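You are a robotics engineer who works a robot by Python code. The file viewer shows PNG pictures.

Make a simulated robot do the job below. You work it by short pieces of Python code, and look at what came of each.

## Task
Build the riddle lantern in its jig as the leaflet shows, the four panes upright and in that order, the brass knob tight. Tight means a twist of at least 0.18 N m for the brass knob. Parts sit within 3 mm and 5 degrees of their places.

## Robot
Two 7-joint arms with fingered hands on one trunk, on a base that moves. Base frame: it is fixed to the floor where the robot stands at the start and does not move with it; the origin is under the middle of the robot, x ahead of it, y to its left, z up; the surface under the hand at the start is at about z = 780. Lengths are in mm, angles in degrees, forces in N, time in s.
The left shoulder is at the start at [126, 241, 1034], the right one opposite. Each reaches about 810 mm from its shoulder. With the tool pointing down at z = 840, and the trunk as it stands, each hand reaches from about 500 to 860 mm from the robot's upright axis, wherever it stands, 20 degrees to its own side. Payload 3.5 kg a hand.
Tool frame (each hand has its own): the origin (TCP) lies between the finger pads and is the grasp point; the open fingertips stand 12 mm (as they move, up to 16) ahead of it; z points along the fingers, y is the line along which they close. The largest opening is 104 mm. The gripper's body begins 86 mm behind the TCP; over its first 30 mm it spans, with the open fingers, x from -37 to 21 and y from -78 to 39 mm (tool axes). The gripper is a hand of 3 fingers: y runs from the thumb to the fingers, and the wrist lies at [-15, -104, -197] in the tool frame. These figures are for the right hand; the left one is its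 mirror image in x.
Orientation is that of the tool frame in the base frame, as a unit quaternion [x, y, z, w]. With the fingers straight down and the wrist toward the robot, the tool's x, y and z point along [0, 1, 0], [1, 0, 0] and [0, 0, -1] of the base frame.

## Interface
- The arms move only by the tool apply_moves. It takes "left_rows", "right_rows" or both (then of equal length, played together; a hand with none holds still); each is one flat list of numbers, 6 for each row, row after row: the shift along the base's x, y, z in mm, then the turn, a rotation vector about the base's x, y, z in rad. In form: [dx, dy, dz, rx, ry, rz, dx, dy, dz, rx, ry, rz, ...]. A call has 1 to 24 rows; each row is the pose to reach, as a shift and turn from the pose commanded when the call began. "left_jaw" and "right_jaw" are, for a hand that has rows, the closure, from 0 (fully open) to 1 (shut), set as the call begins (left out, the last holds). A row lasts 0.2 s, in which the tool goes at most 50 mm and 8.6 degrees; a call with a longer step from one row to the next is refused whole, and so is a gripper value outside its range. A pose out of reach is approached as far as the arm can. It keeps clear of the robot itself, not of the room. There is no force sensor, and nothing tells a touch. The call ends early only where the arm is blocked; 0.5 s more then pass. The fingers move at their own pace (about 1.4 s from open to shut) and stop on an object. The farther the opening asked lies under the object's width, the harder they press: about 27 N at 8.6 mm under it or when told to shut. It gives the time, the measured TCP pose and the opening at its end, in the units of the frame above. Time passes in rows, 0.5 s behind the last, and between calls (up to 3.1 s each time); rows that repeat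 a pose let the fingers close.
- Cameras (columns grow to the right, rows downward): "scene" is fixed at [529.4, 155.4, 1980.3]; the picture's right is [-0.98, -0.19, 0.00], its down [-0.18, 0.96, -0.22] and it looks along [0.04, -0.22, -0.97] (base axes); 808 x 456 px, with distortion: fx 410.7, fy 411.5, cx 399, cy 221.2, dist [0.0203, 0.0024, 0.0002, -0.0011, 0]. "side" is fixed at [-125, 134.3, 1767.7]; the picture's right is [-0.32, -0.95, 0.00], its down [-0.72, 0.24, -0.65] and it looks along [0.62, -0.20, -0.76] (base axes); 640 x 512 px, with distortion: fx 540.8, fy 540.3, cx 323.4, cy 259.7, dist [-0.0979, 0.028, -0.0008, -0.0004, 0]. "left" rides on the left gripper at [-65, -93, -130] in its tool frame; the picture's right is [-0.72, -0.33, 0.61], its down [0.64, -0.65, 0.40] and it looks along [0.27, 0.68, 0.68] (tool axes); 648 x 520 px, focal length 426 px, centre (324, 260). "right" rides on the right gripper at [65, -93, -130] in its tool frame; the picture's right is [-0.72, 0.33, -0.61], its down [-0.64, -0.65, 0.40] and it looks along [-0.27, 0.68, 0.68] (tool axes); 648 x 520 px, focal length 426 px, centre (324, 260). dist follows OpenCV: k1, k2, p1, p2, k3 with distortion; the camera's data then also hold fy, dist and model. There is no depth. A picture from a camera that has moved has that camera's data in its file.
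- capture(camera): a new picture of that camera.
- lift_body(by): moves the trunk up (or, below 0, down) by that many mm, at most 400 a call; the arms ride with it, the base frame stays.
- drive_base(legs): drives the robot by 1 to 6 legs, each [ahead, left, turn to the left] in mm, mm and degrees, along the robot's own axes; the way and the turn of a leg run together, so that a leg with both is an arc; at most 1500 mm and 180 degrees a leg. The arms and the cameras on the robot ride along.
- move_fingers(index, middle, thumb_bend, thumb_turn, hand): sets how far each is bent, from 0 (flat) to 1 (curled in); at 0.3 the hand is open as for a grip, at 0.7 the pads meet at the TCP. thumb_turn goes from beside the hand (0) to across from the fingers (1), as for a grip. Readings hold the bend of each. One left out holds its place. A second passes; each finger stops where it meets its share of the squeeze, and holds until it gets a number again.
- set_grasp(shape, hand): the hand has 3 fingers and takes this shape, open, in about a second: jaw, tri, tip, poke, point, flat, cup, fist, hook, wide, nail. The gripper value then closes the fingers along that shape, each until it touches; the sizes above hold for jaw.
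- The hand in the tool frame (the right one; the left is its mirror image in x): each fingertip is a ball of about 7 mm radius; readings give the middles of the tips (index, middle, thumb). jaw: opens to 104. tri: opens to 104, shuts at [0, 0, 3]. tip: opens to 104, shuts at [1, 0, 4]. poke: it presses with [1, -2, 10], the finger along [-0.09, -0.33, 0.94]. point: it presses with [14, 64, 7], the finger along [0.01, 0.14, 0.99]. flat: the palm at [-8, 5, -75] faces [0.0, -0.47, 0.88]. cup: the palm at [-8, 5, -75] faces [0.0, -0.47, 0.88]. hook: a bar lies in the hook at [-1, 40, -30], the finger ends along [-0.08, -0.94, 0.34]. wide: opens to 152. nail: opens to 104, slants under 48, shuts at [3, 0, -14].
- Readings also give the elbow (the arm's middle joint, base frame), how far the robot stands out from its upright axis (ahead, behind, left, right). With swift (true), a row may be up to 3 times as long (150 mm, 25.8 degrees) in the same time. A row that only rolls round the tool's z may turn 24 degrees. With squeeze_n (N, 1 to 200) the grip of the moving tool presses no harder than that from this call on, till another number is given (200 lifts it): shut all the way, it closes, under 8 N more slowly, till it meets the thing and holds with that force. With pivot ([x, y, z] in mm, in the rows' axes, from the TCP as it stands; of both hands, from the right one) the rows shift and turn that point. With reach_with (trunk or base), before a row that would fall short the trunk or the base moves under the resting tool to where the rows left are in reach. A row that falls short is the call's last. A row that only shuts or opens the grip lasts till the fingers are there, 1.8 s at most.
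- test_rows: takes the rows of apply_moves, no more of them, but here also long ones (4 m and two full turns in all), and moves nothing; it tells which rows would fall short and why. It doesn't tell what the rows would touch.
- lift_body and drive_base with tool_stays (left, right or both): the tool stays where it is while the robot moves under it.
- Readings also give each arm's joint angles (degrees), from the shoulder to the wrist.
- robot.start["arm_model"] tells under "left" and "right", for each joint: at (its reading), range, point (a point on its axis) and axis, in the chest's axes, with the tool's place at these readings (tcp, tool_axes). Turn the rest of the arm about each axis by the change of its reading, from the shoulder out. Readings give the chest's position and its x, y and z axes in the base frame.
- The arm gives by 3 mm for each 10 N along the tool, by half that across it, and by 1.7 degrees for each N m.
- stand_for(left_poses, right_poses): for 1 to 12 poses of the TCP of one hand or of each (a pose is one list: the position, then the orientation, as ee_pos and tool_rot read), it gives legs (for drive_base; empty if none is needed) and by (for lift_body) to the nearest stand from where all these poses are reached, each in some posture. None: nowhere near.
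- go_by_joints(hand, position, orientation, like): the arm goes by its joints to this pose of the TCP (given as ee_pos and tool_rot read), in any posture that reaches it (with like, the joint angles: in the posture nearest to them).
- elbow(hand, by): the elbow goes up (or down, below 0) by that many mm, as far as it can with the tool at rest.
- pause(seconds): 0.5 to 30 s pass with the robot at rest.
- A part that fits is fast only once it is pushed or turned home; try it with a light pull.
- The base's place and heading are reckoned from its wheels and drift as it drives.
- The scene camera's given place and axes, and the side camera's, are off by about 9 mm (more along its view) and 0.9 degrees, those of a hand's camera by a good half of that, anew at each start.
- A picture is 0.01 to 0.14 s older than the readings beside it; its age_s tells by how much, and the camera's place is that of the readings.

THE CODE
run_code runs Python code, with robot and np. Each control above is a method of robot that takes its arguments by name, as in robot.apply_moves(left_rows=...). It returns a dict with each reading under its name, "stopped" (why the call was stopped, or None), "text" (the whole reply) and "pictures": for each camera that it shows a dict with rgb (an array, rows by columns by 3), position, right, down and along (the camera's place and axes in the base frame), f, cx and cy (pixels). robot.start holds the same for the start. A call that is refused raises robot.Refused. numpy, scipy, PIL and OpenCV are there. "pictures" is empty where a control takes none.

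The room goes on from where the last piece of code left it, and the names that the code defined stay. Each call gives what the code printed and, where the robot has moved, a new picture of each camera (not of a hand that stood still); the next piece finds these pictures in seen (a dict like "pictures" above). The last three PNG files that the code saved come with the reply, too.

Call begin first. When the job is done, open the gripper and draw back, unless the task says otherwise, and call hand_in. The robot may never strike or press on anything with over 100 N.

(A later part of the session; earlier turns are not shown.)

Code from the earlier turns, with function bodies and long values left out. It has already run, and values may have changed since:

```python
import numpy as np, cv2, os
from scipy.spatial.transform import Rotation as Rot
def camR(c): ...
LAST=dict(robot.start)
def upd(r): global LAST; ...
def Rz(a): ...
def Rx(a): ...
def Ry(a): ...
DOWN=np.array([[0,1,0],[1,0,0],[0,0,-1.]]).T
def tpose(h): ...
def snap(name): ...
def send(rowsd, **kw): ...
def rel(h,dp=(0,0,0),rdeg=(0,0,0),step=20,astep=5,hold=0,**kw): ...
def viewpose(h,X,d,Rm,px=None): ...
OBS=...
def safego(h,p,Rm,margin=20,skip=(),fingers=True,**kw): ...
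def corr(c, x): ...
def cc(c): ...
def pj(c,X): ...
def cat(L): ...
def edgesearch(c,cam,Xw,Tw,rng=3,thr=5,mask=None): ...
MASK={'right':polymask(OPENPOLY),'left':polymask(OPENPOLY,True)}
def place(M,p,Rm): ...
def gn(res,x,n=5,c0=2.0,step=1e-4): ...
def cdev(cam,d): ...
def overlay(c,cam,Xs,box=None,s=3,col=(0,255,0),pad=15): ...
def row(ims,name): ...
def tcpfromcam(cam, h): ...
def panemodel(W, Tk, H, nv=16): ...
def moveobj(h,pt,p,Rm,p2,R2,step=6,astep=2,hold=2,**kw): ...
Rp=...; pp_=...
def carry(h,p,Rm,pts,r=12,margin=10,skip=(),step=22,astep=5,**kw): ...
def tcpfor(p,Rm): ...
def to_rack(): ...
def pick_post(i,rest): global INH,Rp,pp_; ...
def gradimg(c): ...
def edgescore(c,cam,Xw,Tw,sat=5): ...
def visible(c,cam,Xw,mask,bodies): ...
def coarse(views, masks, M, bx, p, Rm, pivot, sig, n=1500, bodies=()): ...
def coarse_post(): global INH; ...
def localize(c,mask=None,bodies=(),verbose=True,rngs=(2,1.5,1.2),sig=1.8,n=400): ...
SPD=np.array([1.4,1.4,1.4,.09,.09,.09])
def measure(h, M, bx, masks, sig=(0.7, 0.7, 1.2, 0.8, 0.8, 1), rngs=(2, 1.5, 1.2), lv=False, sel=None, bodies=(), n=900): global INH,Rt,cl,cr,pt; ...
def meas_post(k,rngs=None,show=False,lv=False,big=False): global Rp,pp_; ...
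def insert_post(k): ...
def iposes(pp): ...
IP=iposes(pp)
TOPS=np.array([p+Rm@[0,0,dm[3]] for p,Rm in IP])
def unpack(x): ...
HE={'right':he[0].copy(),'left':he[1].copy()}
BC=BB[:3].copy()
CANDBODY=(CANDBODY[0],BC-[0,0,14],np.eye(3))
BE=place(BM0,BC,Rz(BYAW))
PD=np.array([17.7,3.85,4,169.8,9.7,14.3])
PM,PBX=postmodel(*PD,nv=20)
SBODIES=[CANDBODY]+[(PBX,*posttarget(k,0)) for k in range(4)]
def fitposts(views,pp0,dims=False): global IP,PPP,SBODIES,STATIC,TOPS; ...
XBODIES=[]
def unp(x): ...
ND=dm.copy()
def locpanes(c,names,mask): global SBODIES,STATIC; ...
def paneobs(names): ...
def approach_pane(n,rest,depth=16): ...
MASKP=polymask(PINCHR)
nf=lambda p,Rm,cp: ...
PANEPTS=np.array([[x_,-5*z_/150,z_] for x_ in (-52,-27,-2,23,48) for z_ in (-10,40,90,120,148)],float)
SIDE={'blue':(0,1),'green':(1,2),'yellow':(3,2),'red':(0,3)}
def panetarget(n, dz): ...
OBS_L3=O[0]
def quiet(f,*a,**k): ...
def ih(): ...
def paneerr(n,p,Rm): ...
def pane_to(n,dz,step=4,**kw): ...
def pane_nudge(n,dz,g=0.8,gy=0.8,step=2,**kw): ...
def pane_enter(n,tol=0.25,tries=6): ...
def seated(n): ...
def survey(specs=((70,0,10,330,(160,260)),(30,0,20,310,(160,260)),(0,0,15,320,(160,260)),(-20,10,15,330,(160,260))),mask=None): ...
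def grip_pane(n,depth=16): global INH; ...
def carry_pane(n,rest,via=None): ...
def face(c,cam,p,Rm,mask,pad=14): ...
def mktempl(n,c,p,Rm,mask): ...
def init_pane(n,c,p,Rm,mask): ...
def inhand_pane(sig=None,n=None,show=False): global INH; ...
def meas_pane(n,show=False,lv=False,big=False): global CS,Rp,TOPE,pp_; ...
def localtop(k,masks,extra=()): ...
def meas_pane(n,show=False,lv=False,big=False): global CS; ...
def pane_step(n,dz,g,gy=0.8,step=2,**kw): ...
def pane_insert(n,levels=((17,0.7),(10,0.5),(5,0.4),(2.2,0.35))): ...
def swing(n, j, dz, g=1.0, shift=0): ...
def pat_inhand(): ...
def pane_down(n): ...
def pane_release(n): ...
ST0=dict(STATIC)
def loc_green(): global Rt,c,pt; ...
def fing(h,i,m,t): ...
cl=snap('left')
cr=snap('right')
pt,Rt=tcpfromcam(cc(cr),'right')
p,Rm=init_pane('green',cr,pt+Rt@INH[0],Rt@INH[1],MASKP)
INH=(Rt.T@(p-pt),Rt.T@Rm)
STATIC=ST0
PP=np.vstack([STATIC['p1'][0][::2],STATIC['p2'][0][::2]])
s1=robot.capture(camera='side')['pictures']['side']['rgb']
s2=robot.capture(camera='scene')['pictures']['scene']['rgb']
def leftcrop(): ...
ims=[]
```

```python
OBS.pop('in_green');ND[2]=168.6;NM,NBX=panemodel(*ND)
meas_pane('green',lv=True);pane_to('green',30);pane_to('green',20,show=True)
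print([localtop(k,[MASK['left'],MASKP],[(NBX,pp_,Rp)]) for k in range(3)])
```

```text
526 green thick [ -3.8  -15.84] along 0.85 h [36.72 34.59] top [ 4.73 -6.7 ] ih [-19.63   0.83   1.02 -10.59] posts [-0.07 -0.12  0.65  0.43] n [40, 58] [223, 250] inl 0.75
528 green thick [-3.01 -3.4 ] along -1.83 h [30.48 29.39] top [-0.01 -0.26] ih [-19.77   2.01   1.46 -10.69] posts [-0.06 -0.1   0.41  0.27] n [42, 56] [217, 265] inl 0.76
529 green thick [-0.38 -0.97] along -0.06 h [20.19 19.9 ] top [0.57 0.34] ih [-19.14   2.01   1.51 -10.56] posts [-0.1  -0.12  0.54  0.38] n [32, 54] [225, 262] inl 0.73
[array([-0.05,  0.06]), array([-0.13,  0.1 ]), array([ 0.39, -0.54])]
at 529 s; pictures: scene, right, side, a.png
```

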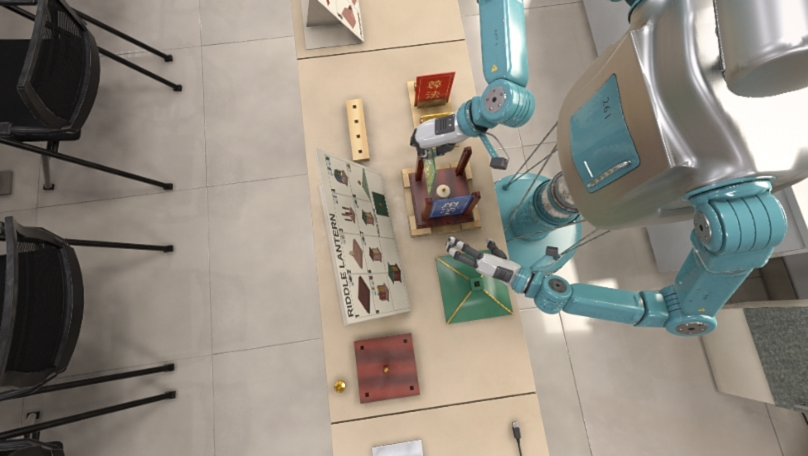

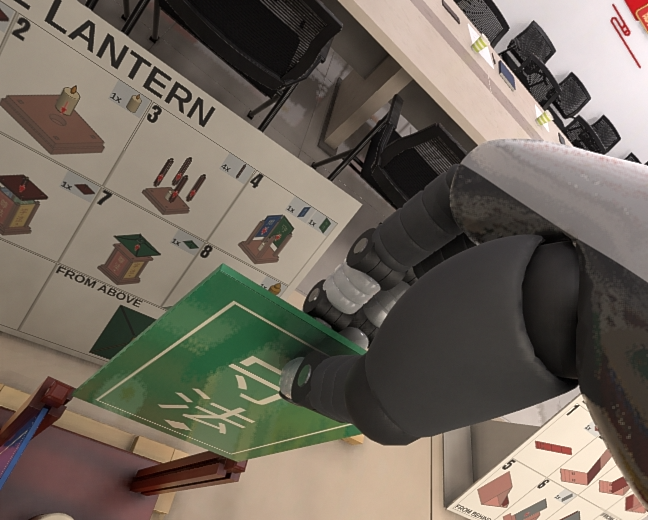

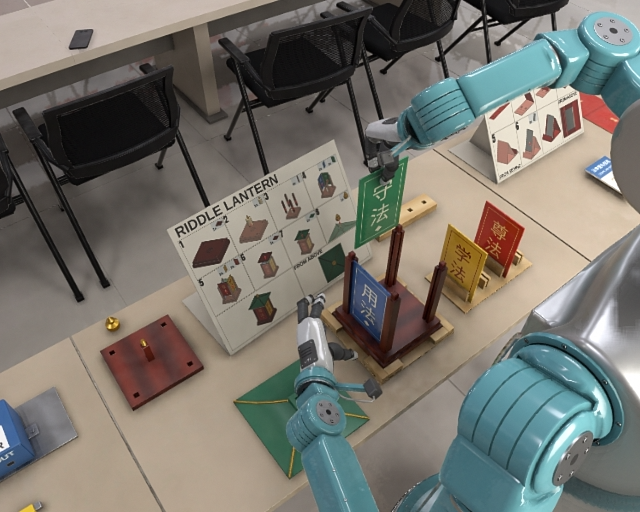

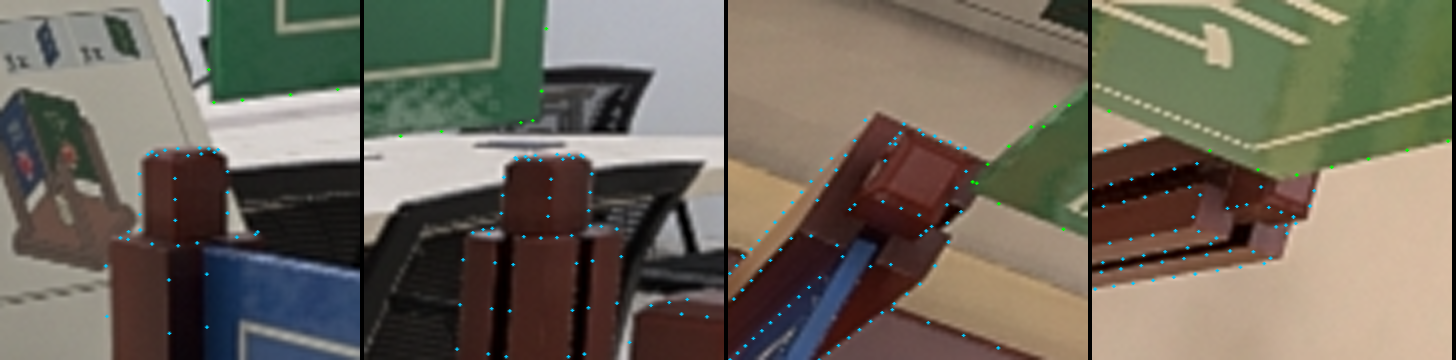

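```python
def fitposts(views,pp0,extra=(),free=(0,1,2,3),sp=0.4):
    global IP,TOPS,STATIC,SBODIES,PPP
    unp=lambda x:(x[:20].reshape(4,5),x[20:].reshape(-1,6))
    x=np.r_[pp0.ravel(),np.zeros(6*len(views))];W=np.array([[sp,sp,.08,.08,2.5] if k in free else [.02,.02,.005,.005,.05] for k in range(4)]);P0=np.array([pp0[k]*(k not in free) for k in range(4)])
    cam0=[cc(c) for c in views];nom=[corr(c,HE[c['name']]) for c in views]
    d0=np.array([np.r_[camR(b)@(a['position']-b['position']),np.degrees(Rot.from_matrix(camR(a)@camR(b).T).as_rotvec())] for a,b in zip(cam0,nom)])
    grow=lambda b:(b[0]+np.array([[-.7]*3,[.7]*3]),b[1],b[2])
    for rng in [3,2,1.5,1.2]:
        pp,dv=unp(x);ps=iposes(pp);E=[];Xw,Tw=cat([place(PM,*p) for p in ps]+[BE])
        for c,c0,d in zip(views,cam0,dv):
            cam=cdev(c0,d);m=c.get('mask',MASK[c['name']]);q,n,ok=edgesearch(c,cam,Xw,Tw,rng=rng,mask=m,thr=4);E.append((q,n,ok&visible(c,cam,Xw,m,[(PBX,*p) for p in ps]+[CANDBODY]+[grow(b) for b in list(XBODIES)+list(extra)])))
        def res(x):
            pp,dv=unp(x);Xw=np.vstack([place(PM,*p)[0] for p in iposes(pp)]+[BE[0]])
            return np.concatenate([((pj(cdev(c0,d),Xw[ok])-q[ok])*n[ok]).sum(1)/0.4 for c0,d,(q,n,ok) in zip(cam0,dv,E)]+[((dv+d0)/SPD).ravel(),((pp-P0)/W).ravel()])
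        x,sd_,r0=gn(res,x,3,c0=max(1.5,rng))
    pp,dv=unp(x);print(pp,'inl %.2f'%(np.abs(r0)<1.5).mean(),sep='\n');IP=iposes(pp);PPP=pp
    TOPS=np.array([p+Rm@[0,0,PD[3]] for p,Rm in IP])
    for c,c0,d in zip(views,cam0,dv): c['fit']=cdev(c0,d)
    STATIC.update({'p%d'%k:place(PM,*IP[k]) for k in range(4)});SBODIES=[CANDBODY]+[(PBX,*p) for p in IP]+[grow(b) for b in XBODIES]
    fitposts.pts=[Xw[e[2]] for e in E]
print(PPP);cr['mask']=MASKP
fitposts([cl,cr],PPP,extra=[(NBX,pp_,Rp)],free=(0,1,2))
row([overlay(cl,cc(cl),[fitposts.pts[0]],box=(390,150,648,520),s=2.4),overlay(cr,cc(cr),[fitposts.pts[1]],box=(0,360,270,520),s=3.6)],'b.png')
meas_pane('green',show=True)
```

```text
[[-0.04  0.09  0.02  0.04  0.59]
 [-0.2  -0.38  0.03 -0.04  0.69]
 [ 0.46 -0.01 -0.01 -0.07  0.03]
 [ 0.12  0.11  0.02 -0.01 -1.37]]
[[-3.67  5.93 -0.04 -0.36  1.66]
 [-0.41 -0.09  0.05 -0.15 -2.8 ]
 [-1.24 -0.34 -0.    0.09 -0.16]
 [ 0.12  0.11  0.02 -0.01 -1.37]]
inl 0.88
529 green thick [ 0.28 -1.22] along -0.07 h [20.03 19.94] top [0.03 0.55] ih [-18.45   2.09   1.49 -10.38] posts [ 0.02  0.01 -0.17 -0.07] n [31, 54] [226, 266] inl 0.89
at 529 s; pictures: b.png, a.png
```

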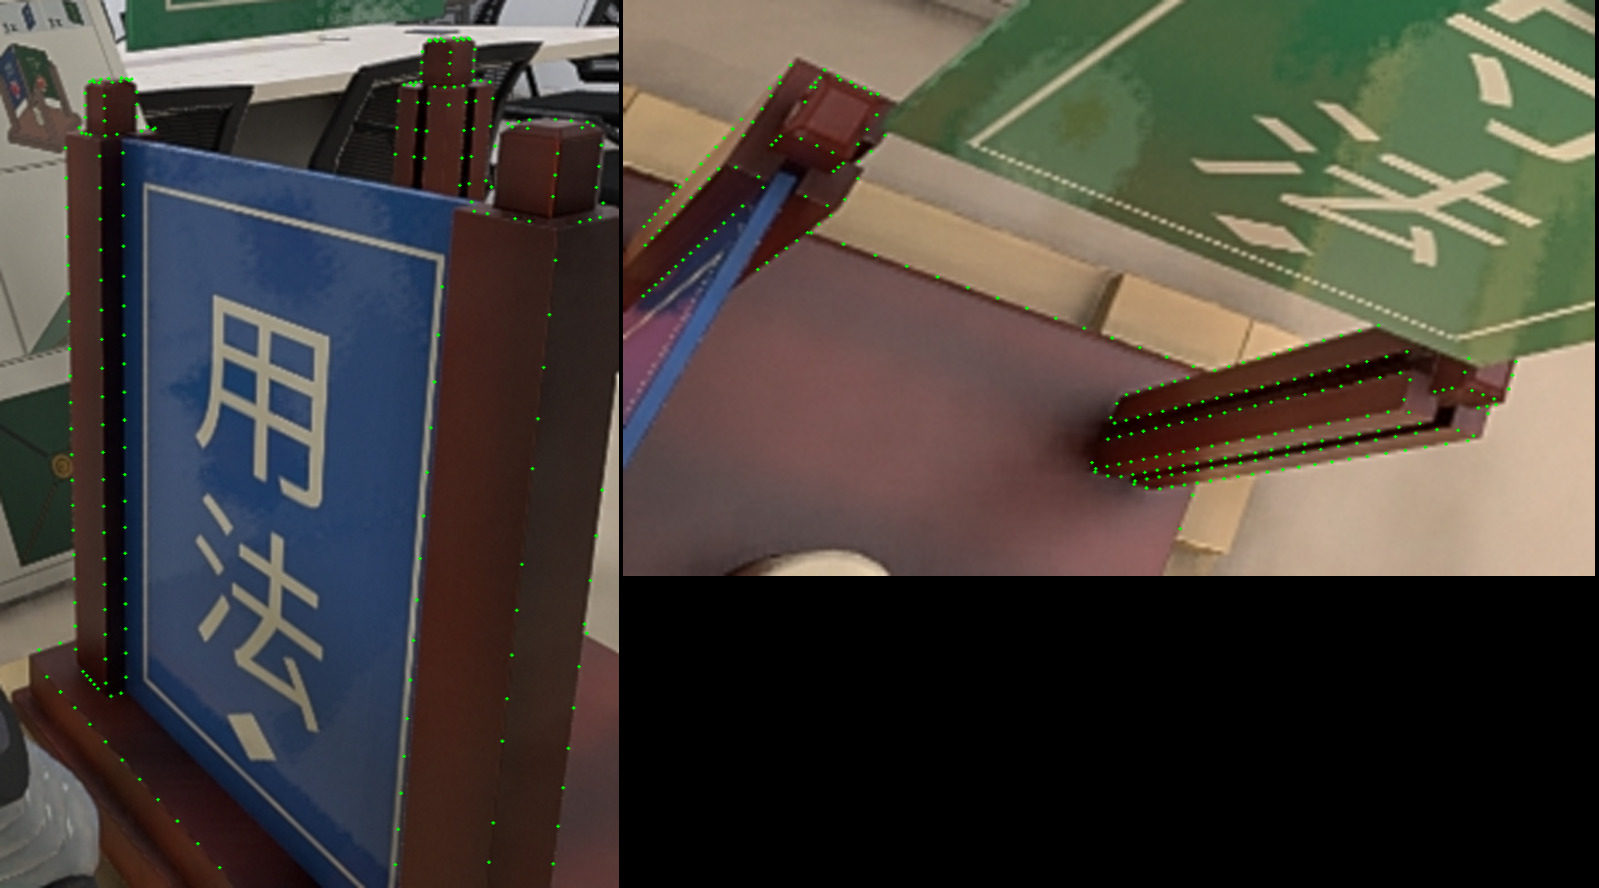

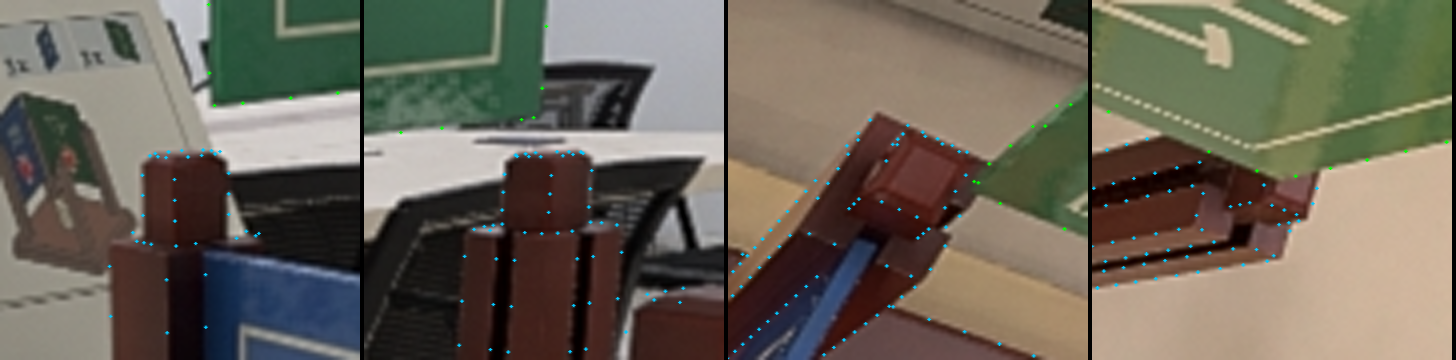

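```python
def gn(res,x,n=5,c0=2.0,step=1e-4,nq=0):
    for k in range(n):
        r0=res(x);Jm=np.array([(res(x+step*e)-r0)/step for e in np.eye(len(x))]).T
        w=1/(1+(r0/c0)**2)
        if nq: w[-nq:]=1
        A=Jm.T@(w[:,None]*Jm)+1e-9*np.eye(len(x));x=x-np.linalg.solve(A,Jm.T@(w*r0))
    return x,np.sqrt(np.abs(np.diag(np.linalg.inv(A)))),res(x)
def fitposts(views,pp0,extra=(),sp=0.35):
    global IP,TOPS,STATIC,SBODIES,PPP
    unp=lambda x:(x[:20].reshape(4,5),x[20:].reshape(-1,6))
    x=np.r_[pp0.ravel(),np.zeros(6*len(views))];W=np.array([sp,sp,.1,.1,2.5])
    cam0=[cc(c) for c in views];nom=[corr(c,HE[c['name']]) for c in views]
    d0=np.array([np.r_[camR(b)@(a['position']-b['position']),np.degrees(Rot.from_matrix(camR(a)@camR(b).T).as_rotvec())] for a,b in zip(cam0,nom)])
    grow=lambda b:(b[0]+np.array([[-.7]*3,[.7]*3]),b[1],b[2])
    for rng in [3,2,1.5,1.2]:
        pp,dv=unp(x);ps=iposes(pp);E=[];Xw,Tw=cat([place(PM,*p) for p in ps]+[BE])
        for c,c0,d in zip(views,cam0,dv):
            cam=cdev(c0,d);m=c.get('mask',MASK[c['name']]);q,n,ok=edgesearch(c,cam,Xw,Tw,rng=rng,mask=m,thr=4);E.append((q,n,ok&visible(c,cam,Xw,m,[(PBX,*p) for p in ps]+[CANDBODY]+[grow(b) for b in list(XBODIES)+list(extra)])))
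        def res(x):
            pp,dv=unp(x);Xw=np.vstack([place(PM,*p)[0] for p in iposes(pp)]+[BE[0]])
            return np.concatenate([((pj(cdev(c0,d),Xw[ok])-q[ok])*n[ok]).sum(1)/0.4 for c0,d,(q,n,ok) in zip(cam0,dv,E)]+[((dv+d0)/SPD).ravel(),(pp/W).ravel()])
        x,sd_,r0=gn(res,x,3,c0=max(1.5,rng),nq=len(x))
    pp,dv=unp(x);print(pp,'inl %.2f'%(np.abs(r0)<1.5).mean(),sep='\n');IP=iposes(pp);PPP=pp
    TOPS=np.array([p+Rm@[0,0,PD[3]] for p,Rm in IP])
    for c,c0,d in zip(views,cam0,dv): c['fit']=cdev(c0,d)
    print('cam dev',np.array([cc(c)['position']-b['position'] for c,b in zip(views,nom)]).mean(0))
    STATIC.update({'p%d'%k:place(PM,*IP[k]) for k in range(4)});SBODIES=[CANDBODY]+[(PBX,*p) for p in IP]+[grow(b) for b in XBODIES]
    fitposts.pts=[Xw[e[2]] for e in E]
def resetposts():
    global PPP,IP,SBODIES
    PPP=np.zeros((4,5));IP=iposes(PPP);STATIC.update({'p%d'%k:place(PM,*IP[k]) for k in range(4)});SBODIES=[CANDBODY]+[(PBX,*p) for p in IP]+XBODIES
resetposts()
PR_HOLD=tpose('right');rel('right',(0,0,25),step=10)
carry('right',[480,-560,1190],PR_HOLD[1],PANEPTS,r=5,step=15)
def survey_left(specs=((-60,0,15,320,(160,260)),(-30,0,25,310,(160,260)),(0,-10,20,320,(160,260)),(-70,-15,25,330,(160,260)),(-20,-25,25,330,(160,260)))):
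    V=[]
    for yaw,rx,ry,d,px_ in specs:
        Rm=Rz(yaw)@Rx(rx)@Ry(ry)@DOWN; p=viewpose('left',BC+[0,0,140],d,Rm,(648-px_[0],px_[1]))
        if quiet(safego,'left',p,Rm,hold=3): c=snap('left');V.append(c);localize(c)
    return V
p,Rm=tpose('left');safego('left',p+[0,20,100],Rm)
V=survey_left();fitposts(V,PPP)
row([overlay(c,cc(c),[P_],box=(300,40,648,480),s=1.5) for c,P_ in list(zip(V,fitposts.pts))[:3]],'a.png')
```

```text
residual left [-0.32 -2.58  0.8 ] [-0.15 -0.24 -0.01]
 loc left n 617 of 669 inl 522 dev [ 0.51  1.33 -0.48] [ 0.02 -0.02  0.05]
 loc left n 657 of 694 inl 578 dev [-0.25  0.35 -1.21] [ 0.05 -0.12 -0.05]
 loc left n 519 of 557 inl 444 dev [-0.85  0.63 -1.17] [ 0.   -0.03  0.11]
 loc left n 553 of 622 inl 488 dev [-0.98 -0.3  -1.24] [-0.02 -0.12 -0.02]
[[-0.07  0.27  0.05 -0.01 -0.13]
 [ 0.11 -0.13 -0.01 -0.06 -2.88]
 [ 0.28 -0.2  -0.01 -0.04 -0.  ]
 [-0.19 -0.02 -0.02  0.04 -1.3 ]]
inl 0.90
cam dev [-0.48  0.5  -0.55]
at 543 s; pictures: scene, right, left, side, a.png
```

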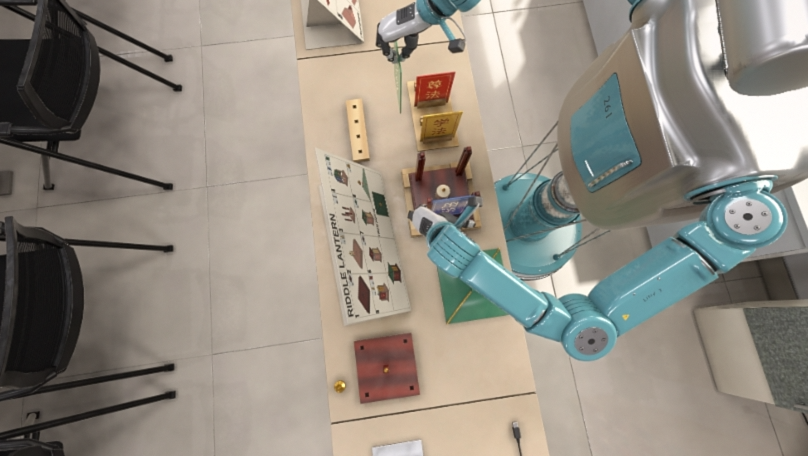

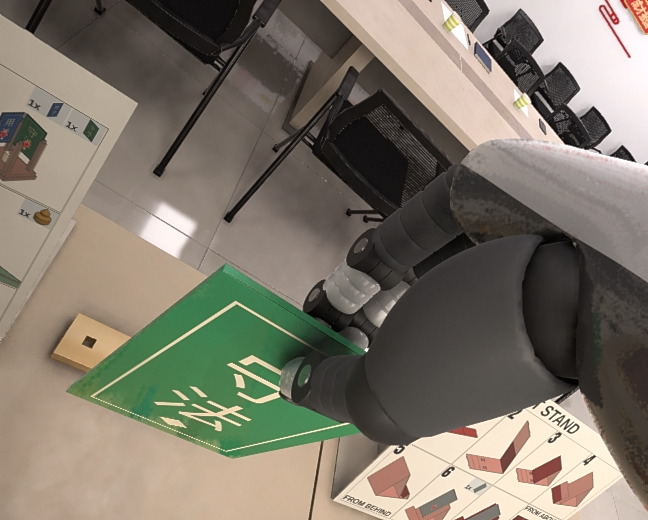

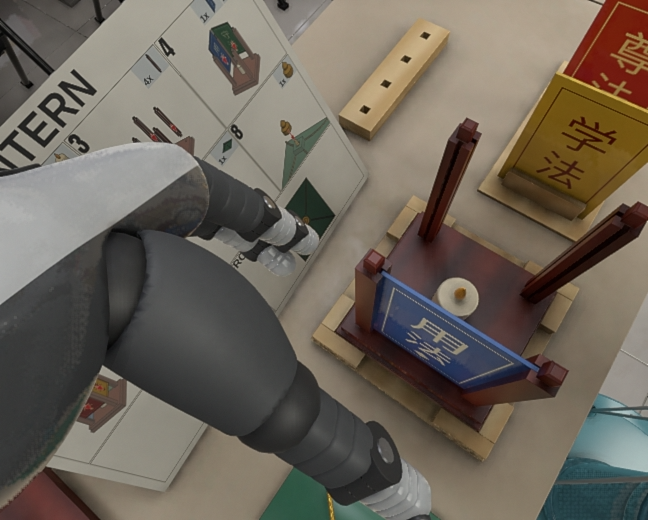

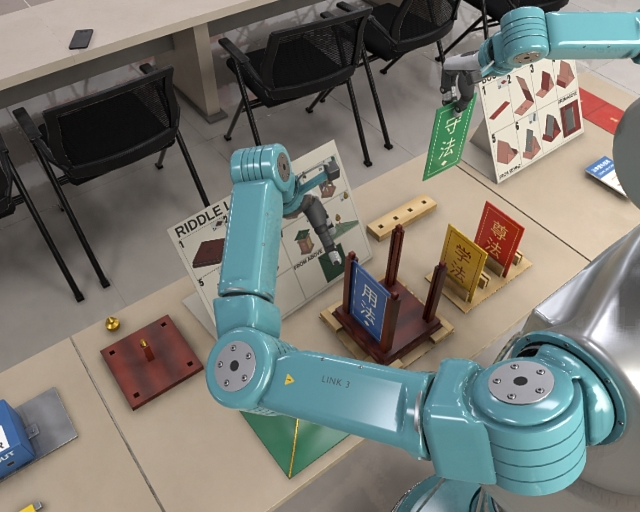

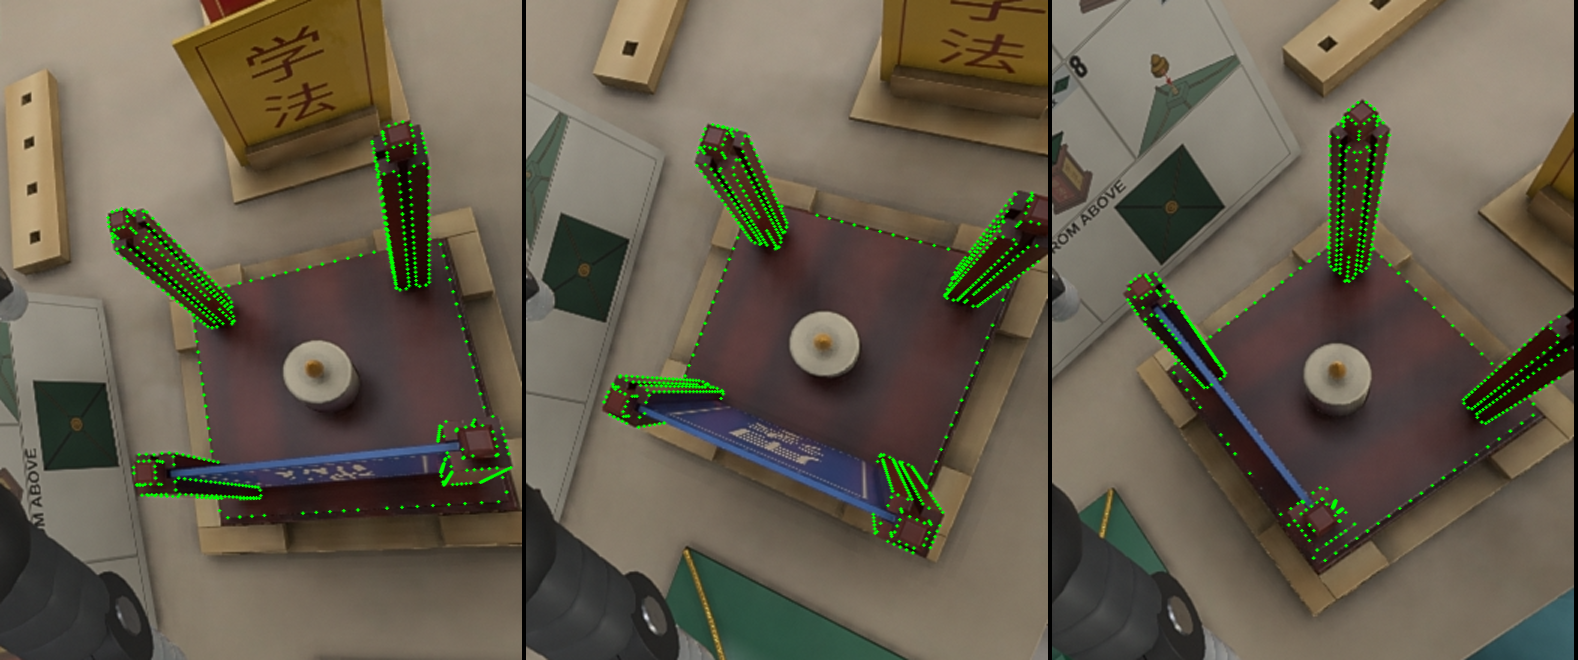

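```python
p,Rm=tpose('left');safego('left',[OBS_L3[0][0],OBS_L3[0][1]+30,1090],Rz(-20)@Rx(-25)@DOWN);safego('left',*OBS_L3,step=20,hold=2)
inhand_pane();pT,RT=tcpfor(*panetarget('green',40))
carry('right',pT+[0,0,3],RT,PANEPTS,r=5,step=15,hold=2)
meas_pane('green');pane_to('green',30);pane_to('green',20,show=True)
```

```text
pattern 52 of 60 rms 0.18
 fit n [np.int64(49)] inl 45 sd [0.26 0.14 0.44 0.05 0.06 0.09]
[ -6.39  -0.94 -18.35   1.28   2.97 -10.61   1.46  -6.24 149.38]
550 green thick [-0.39  0.42] along -2.69 h [43.34 41.44] top [ 0.29 -1.22] ih [-18.75   1.2    3.56 -10.79] posts [0.07 0.01 0.03 0.01] n [40, 60] [211, 259] inl 0.91
551 green thick [-1.07 -1.18] along 0.01 h [30.15 30.51] top [-0.5   0.92] ih [-18.41   1.6    3.64 -10.75] posts [0.04 0.01 0.04 0.04] n [30, 58] [214, 235] inl 0.88
552 green thick [-2.1  -2.25] along -0.12 h [20.69 20.45] top [ 0.28 -0.11] ih [-18.18   2.12   3.93 -10.7 ] posts [0.   0.03 0.11 0.07] n [31, 60] [220, 226] inl 0.88
at 552 s; pictures: scene, right, left, side, a.png
```

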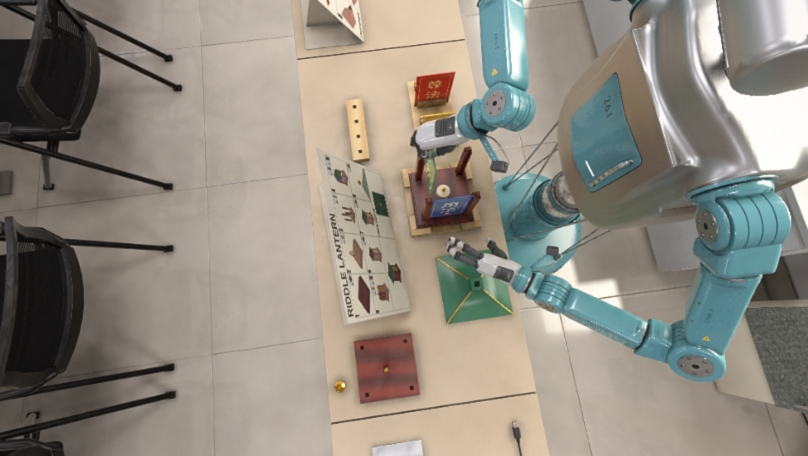

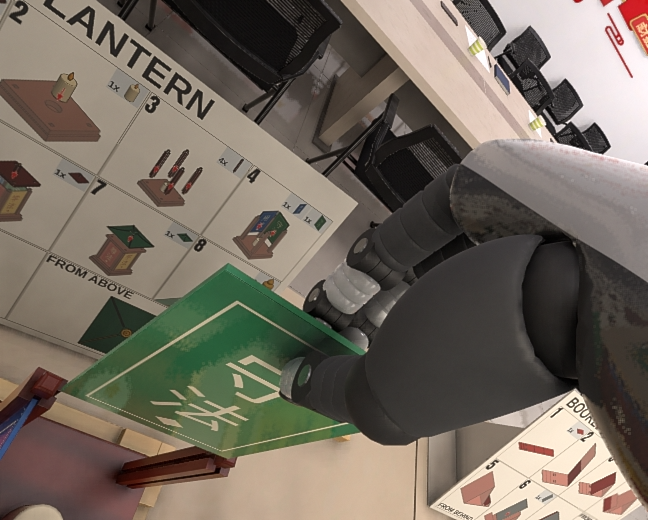

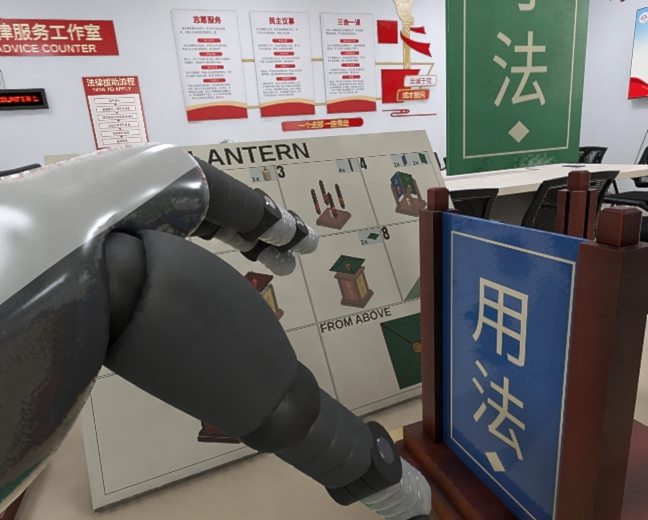

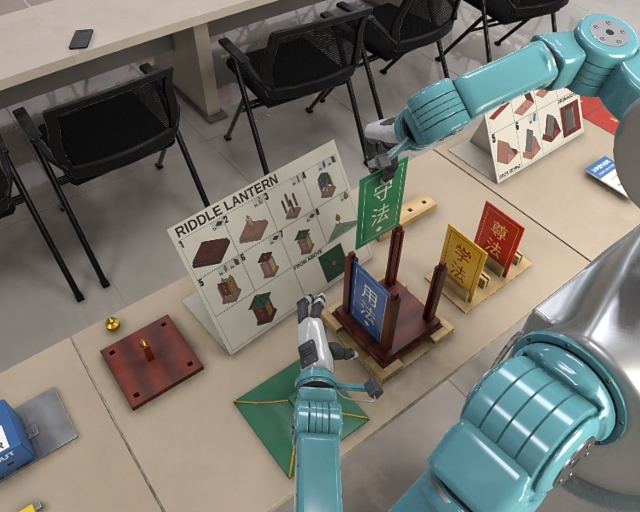

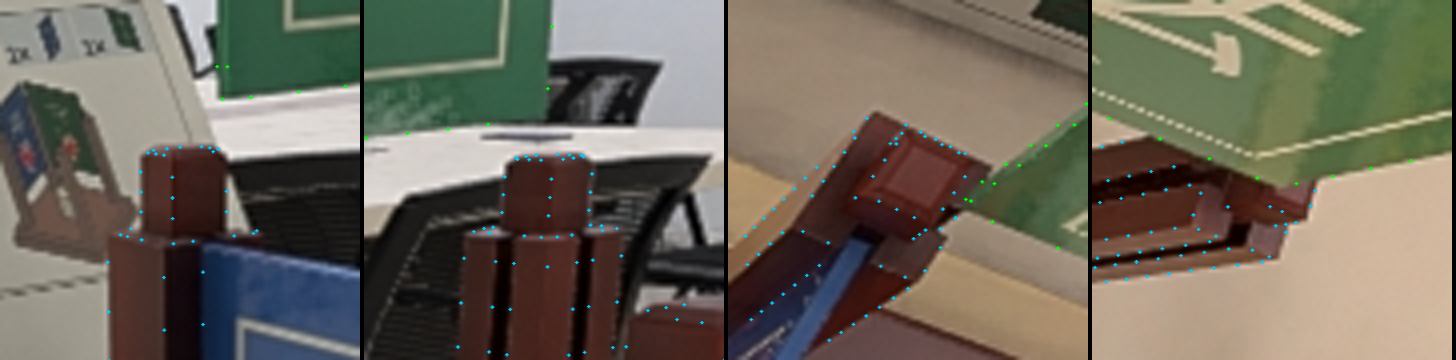

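```python
pane_step('green',18,0.9,gy=0.5);pane_step('green',16.5,0.7,gy=0.5)
if abs(CS[:,0].mean())<1.2:
    pane_step('green',10,0.5,gy=0.5);pane_step('green',5,0.5,gy=0.5,show=True)
```

```text
553 green thick [ 0.02 -0.01] along -0.35 h [17.87 17.47] top [0.3 1.4] ih [-18.24   1.86   4.09 -10.74] posts [0.03 0.01 0.06 0.07] n [32, 59] [215, 232] inl 0.90
554 green thick [-0.56 -0.6 ] along -0.54 h [16.75 16.26] top [0.24 1.41] ih [-18.46   2.11   4.14 -10.78] posts [ 0.02 -0.    0.   -0.  ] n [33, 57] [216, 228] inl 0.90
555 green thick [3.31 3.25] along -0.18 h [9.77 9.34] top [0.52 2.23] ih [-18.32   1.07   4.1  -10.76] posts [ 0.02 -0.02  0.06  0.03] n [33, 59] [209, 234] inl 0.90
556 green thick [1.09 0.54] along 0.62 h [3.78 3.33] top [1.37 1.02] ih [-16.79   1.46   4.09 -10.52] posts [0.04 0.01 0.08 0.06] n [31, 58] [208, 234] inl 0.90
at 556 s; pictures: scene, right, side, a.png
```

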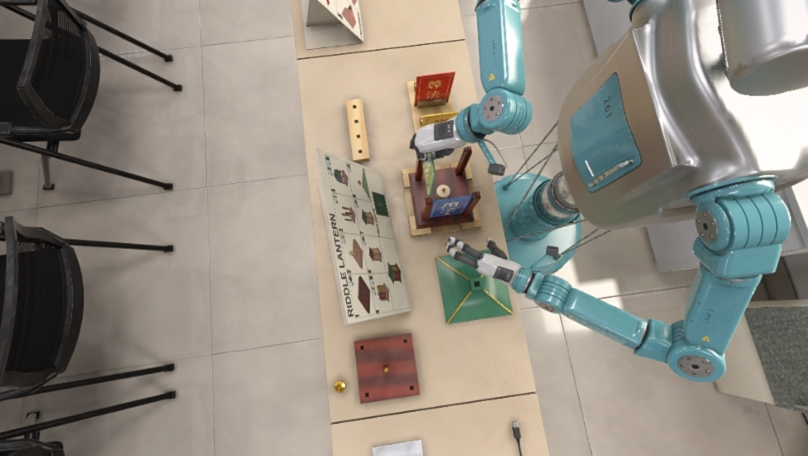

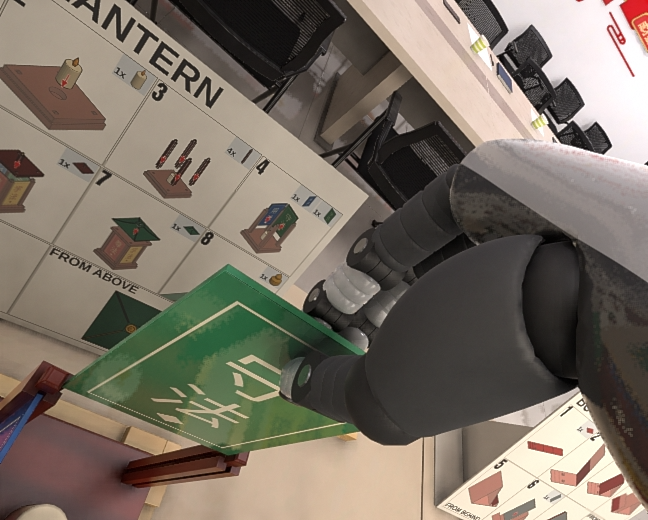

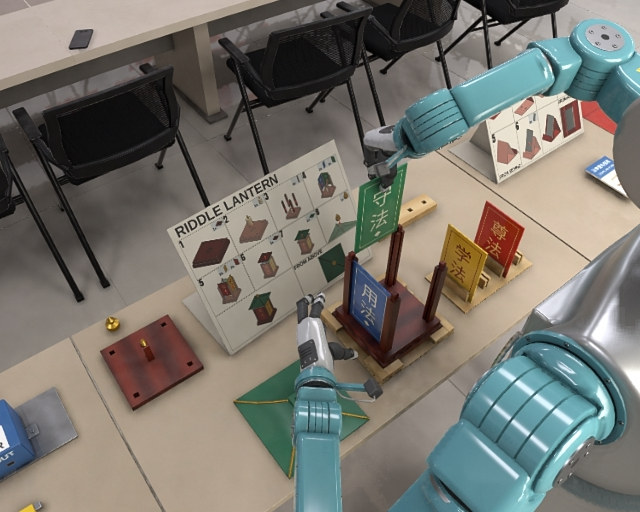

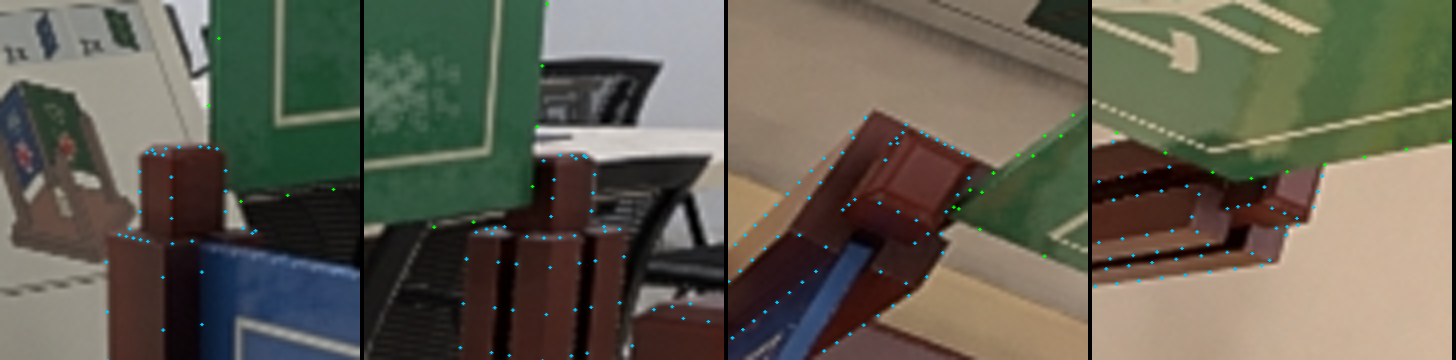

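```python
def _mp(n,show=False,lv=False):
    global pp_,Rp,CS,TOPE
    quiet(inhand_pane)
    pp_,Rp=measure('right',NM,NBX,[MASK['left'],MASKP],lv=lv,sig=(.6,.6,1.2,.25,.25,.3),n=900,rngs=(3,2,1.5,1.2))
    CS,TOPE=paneerr(n,pp_,Rp)
    if show:
        Xw=place(NM,pp_,Rp)[0];ims=[]
        for c,e,es in zip((cl,cr),measure.E,measure.ES):
            for k in SIDE[n]:
                u,v=pj(cc(c),TOPS[k]+[0,0,8])[0].astype(int);u=int(np.clip(u,45,603));v=int(np.clip(v,45,475))
                ims.append(overlay(c,cc(c),[Xw[e[2]],measure.XS[es[2]]],box=(u-45,v-45,u+45,v+45),s=4))
        row(ims,'a.png')
for i in range(4):
    upd(robot.pause(seconds=0.6));meas_pane('green',show=(i==3))
```

```text
557 green thick [-0.47 -0.47] along -0.04 h [5.8  5.27] top [0.83 0.17] ih [-18.46   1.6    4.11 -10.8 ] posts [0.05 0.   0.07 0.05] n [34, 57] [203, 228] inl 0.90
558 green thick [-0.71 -0.77] along -0.16 h [5.9  5.33] top [0.78 0.19] ih [-18.43   1.7    4.13 -10.78] posts [ 0.02 -0.01  0.15  0.08] n [34, 57] [206, 227] inl 0.89
558 green thick [ 0.19 -0.24] along -0.09 h [6.18 4.97] top [1.82 1.88] ih [-18.73   2.06   4.47 -10.6 ] posts [0.04 0.   0.04 0.04] n [32, 54] [207, 233] inl 0.89
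559 green thick [-0.53 -0.57] along -0.07 h [5.8  5.25] top [0.84 0.23] ih [-18.38   1.65   4.12 -10.79] posts [0.04 0.   0.09 0.05] n [34, 57] [202, 229] inl 0.91
at 559 s; pictures: scene, side, a.png
```

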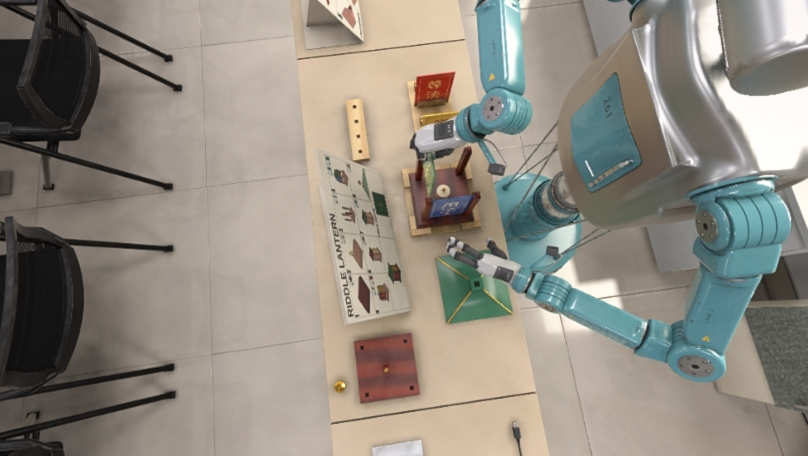

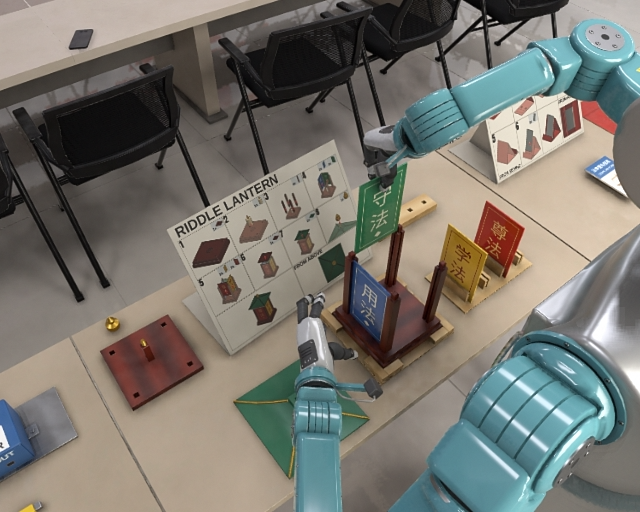

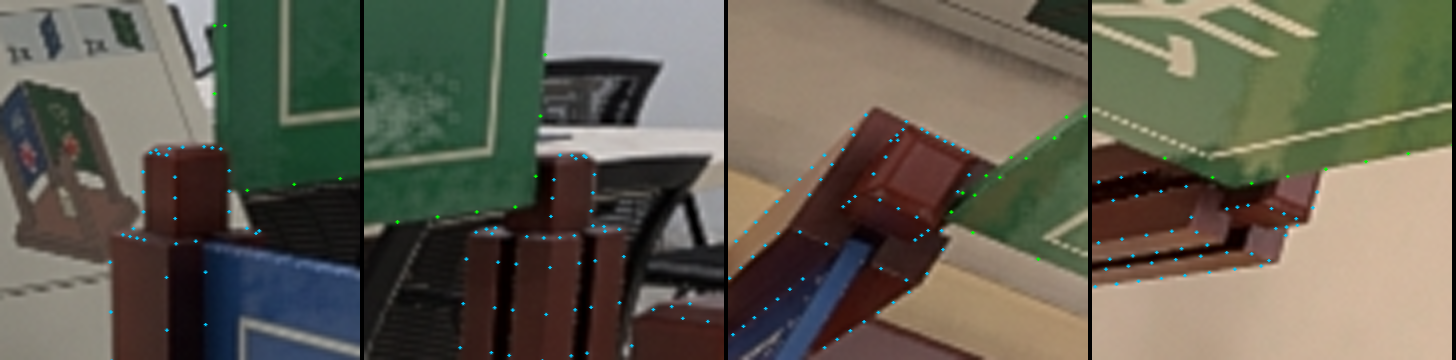

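```python
def pane_step(n,dz,g,gy=0.8,step=1.5,settle=1.2,**kw):
    tp,tR=panetarget(n,0);e=np.array([CS[:,0].mean(),CS[:,1].mean(),0]);yaw=np.degrees((CS[1,1]-CS[0,1])/109)
    bot=pp_+Rp@[0,0,-ND[2]];dR=Rz(-gy*yaw) if abs(yaw)>0.16 else np.eye(3)
    moveobj('right',pt,bot,np.eye(3),bot-g*(tR@e)+[0,0,dz-CS[:,2].min()],dR,step=step,hold=int(settle/0.2));meas_pane(n,**kw)
def pane_dip(n,g=0.4,to=-2.2):
    tR=panetarget(n,0)[1];e=np.array([CS[:,0].mean(),CS[:,1].mean(),0]);h=CS[:,2].max()
    zs=[0]*5+list(np.linspace(0,to-h,6)[1:])+[to-h]*3
    send({'right':[(-g*(tR@e)+np.array([0,0,z]),np.zeros(3)) for z in zs]});meas_pane(n,show=True);return CS[:,2].max()<-1.1
pane_step('green',1.8,0.7)
if np.abs(CS[:,1]).max()<1.0: print(pane_dip('green'))
```

```text
560 green thick [0.88 0.76] along 0.12 h [3.19 2.69] top [0.96 1.27] ih [-18.32   1.55   4.12 -10.74] posts [0.02 0.02 0.11 0.06] n [34, 57] [204, 232] inl 0.90
563 green thick [0.34 0.25] along 0.28 h [-2.46 -3.07] top [1.26 0.76] ih [-18.33   1.57   4.19 -10.75] posts [0.02 0.02 0.06 0.04] n [34, 58] [198, 232] inl 0.92
True
at 563 s; pictures: scene, right, side, a.png
```

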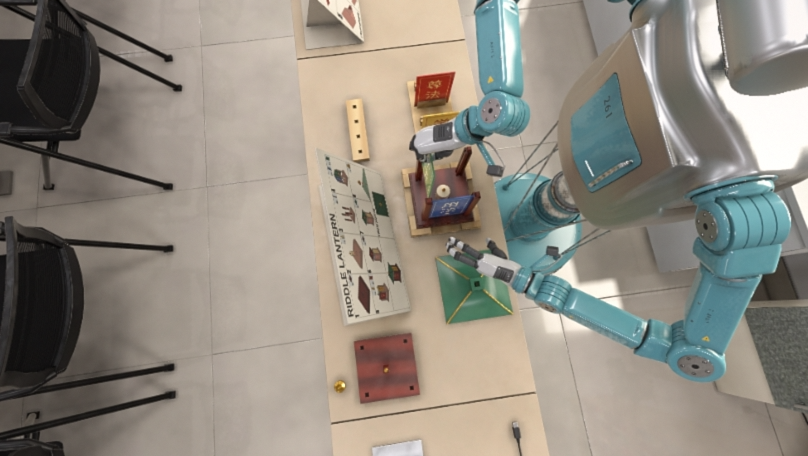

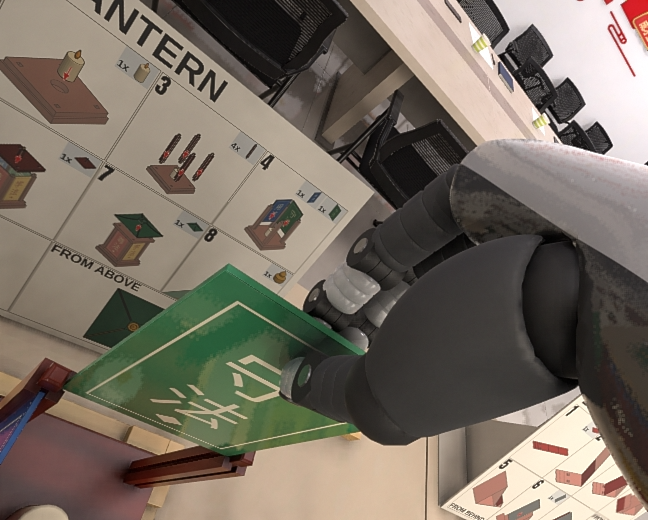

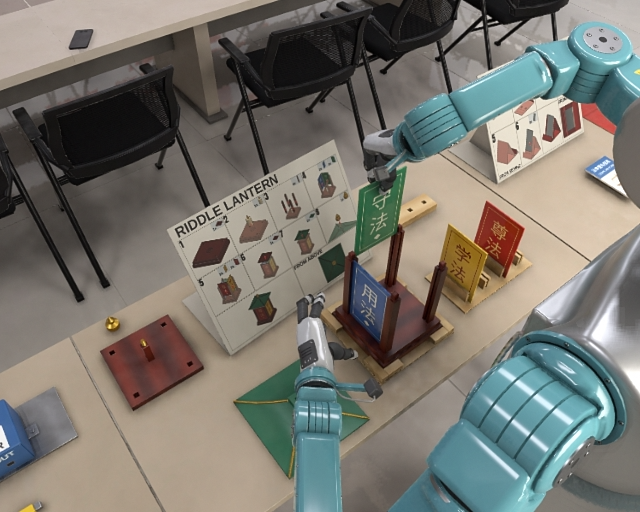

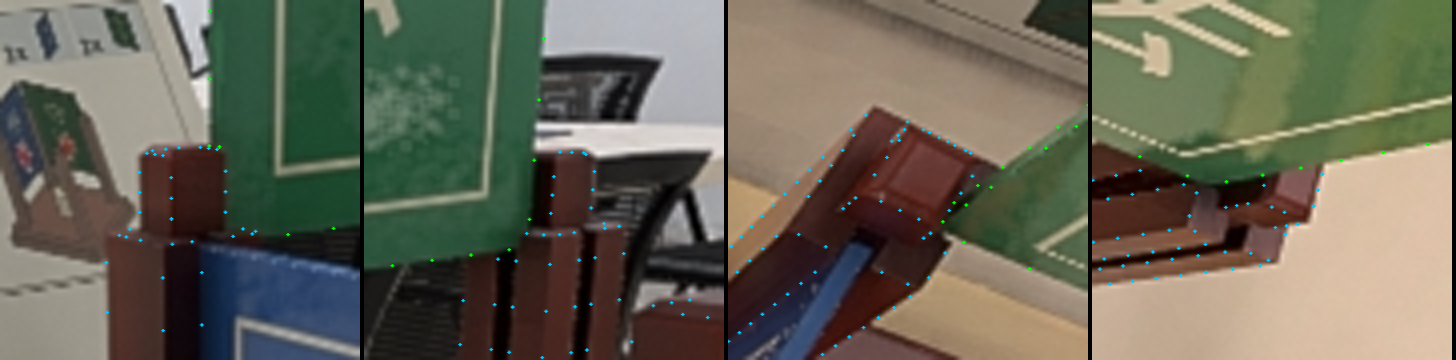

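```python
def pane_down(n):
    tp,tR=panetarget(n,0)
    for L in (-15,-40):
        e=0.7*np.array([TOPE[0],TOPE[1],0])+0.3*np.array([CS[:,0].mean(),CS[:,1].mean(),0])
        rel('right',-0.6*(tR@e)+[0,0,L-CS[:,2].mean()],step=2.5 if L>-20 else 4,hold=2);meas_pane(n)
        if abs(CS[:,2].mean()-L)>2.5 or abs(CS[1,1]-CS[0,1])>2.5: print('does not follow');return False
    h=CS[:,2].mean();i0=pat_inhand();z0=tpose('right')[0][2]-h;e=np.array([TOPE[0],TOPE[1],0])
    for L in (-75,-115,-150,-166,-169.3):
        rel('right',-0.5*(tR@e)+[0,0,L-h],step=5 if L>-160 else 2.5,hold=1);h=L;e=e*0;i1=pat_inhand();hz=tpose('right')[0][2]-z0
        print(L,'tcp says %.1f'%hz,'in hand change',i1-i0)
        if abs(i1[5]-i0[5])>2 or (L>-168 and (abs(hz-L)>3.5 or abs(i1[2]-i0[2])>2.5)): print('does not follow');return False
    return True
print(pane_down('green'))
```

```text
565 green thick [-0.15 -0.16] along 0.06 h [-14.59 -15.34] top [1.27 0.11] ih [-18.45   1.47   4.27 -10.79] posts [0.03 0.02 0.1  0.05] n [28, 49] [194, 228] inl 0.91
566 green thick [-0.1  -0.15] along -0.63 h [-39.73 -39.97] top [-0.21  0.12] ih [-18.49   1.46   3.99 -10.79] posts [-0.01 -0.01  0.11  0.06] n [21, 43] [186, 238] inl 0.90
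-75 tcp says -75.8 in hand change [-0.01 -0.25 -0.47 -0.03  0.25 -0.02]
-115 tcp says -115.6 in hand change [-0.08  0.08  0.4  -0.29  0.2  -0.01]
-150 tcp says -150.5 in hand change [-0.06  0.26  0.5   0.08 -0.06  0.04]
-166 tcp says -165.6 in hand change [-0.05 -0.01 -0.01 -0.02  0.15 -0.1 ]
-169.3 tcp says -169.0 in hand change [-0.15  0.16  0.41 -0.04  0.09  0.01]
True
at 575 s; pictures: scene, right, side
```

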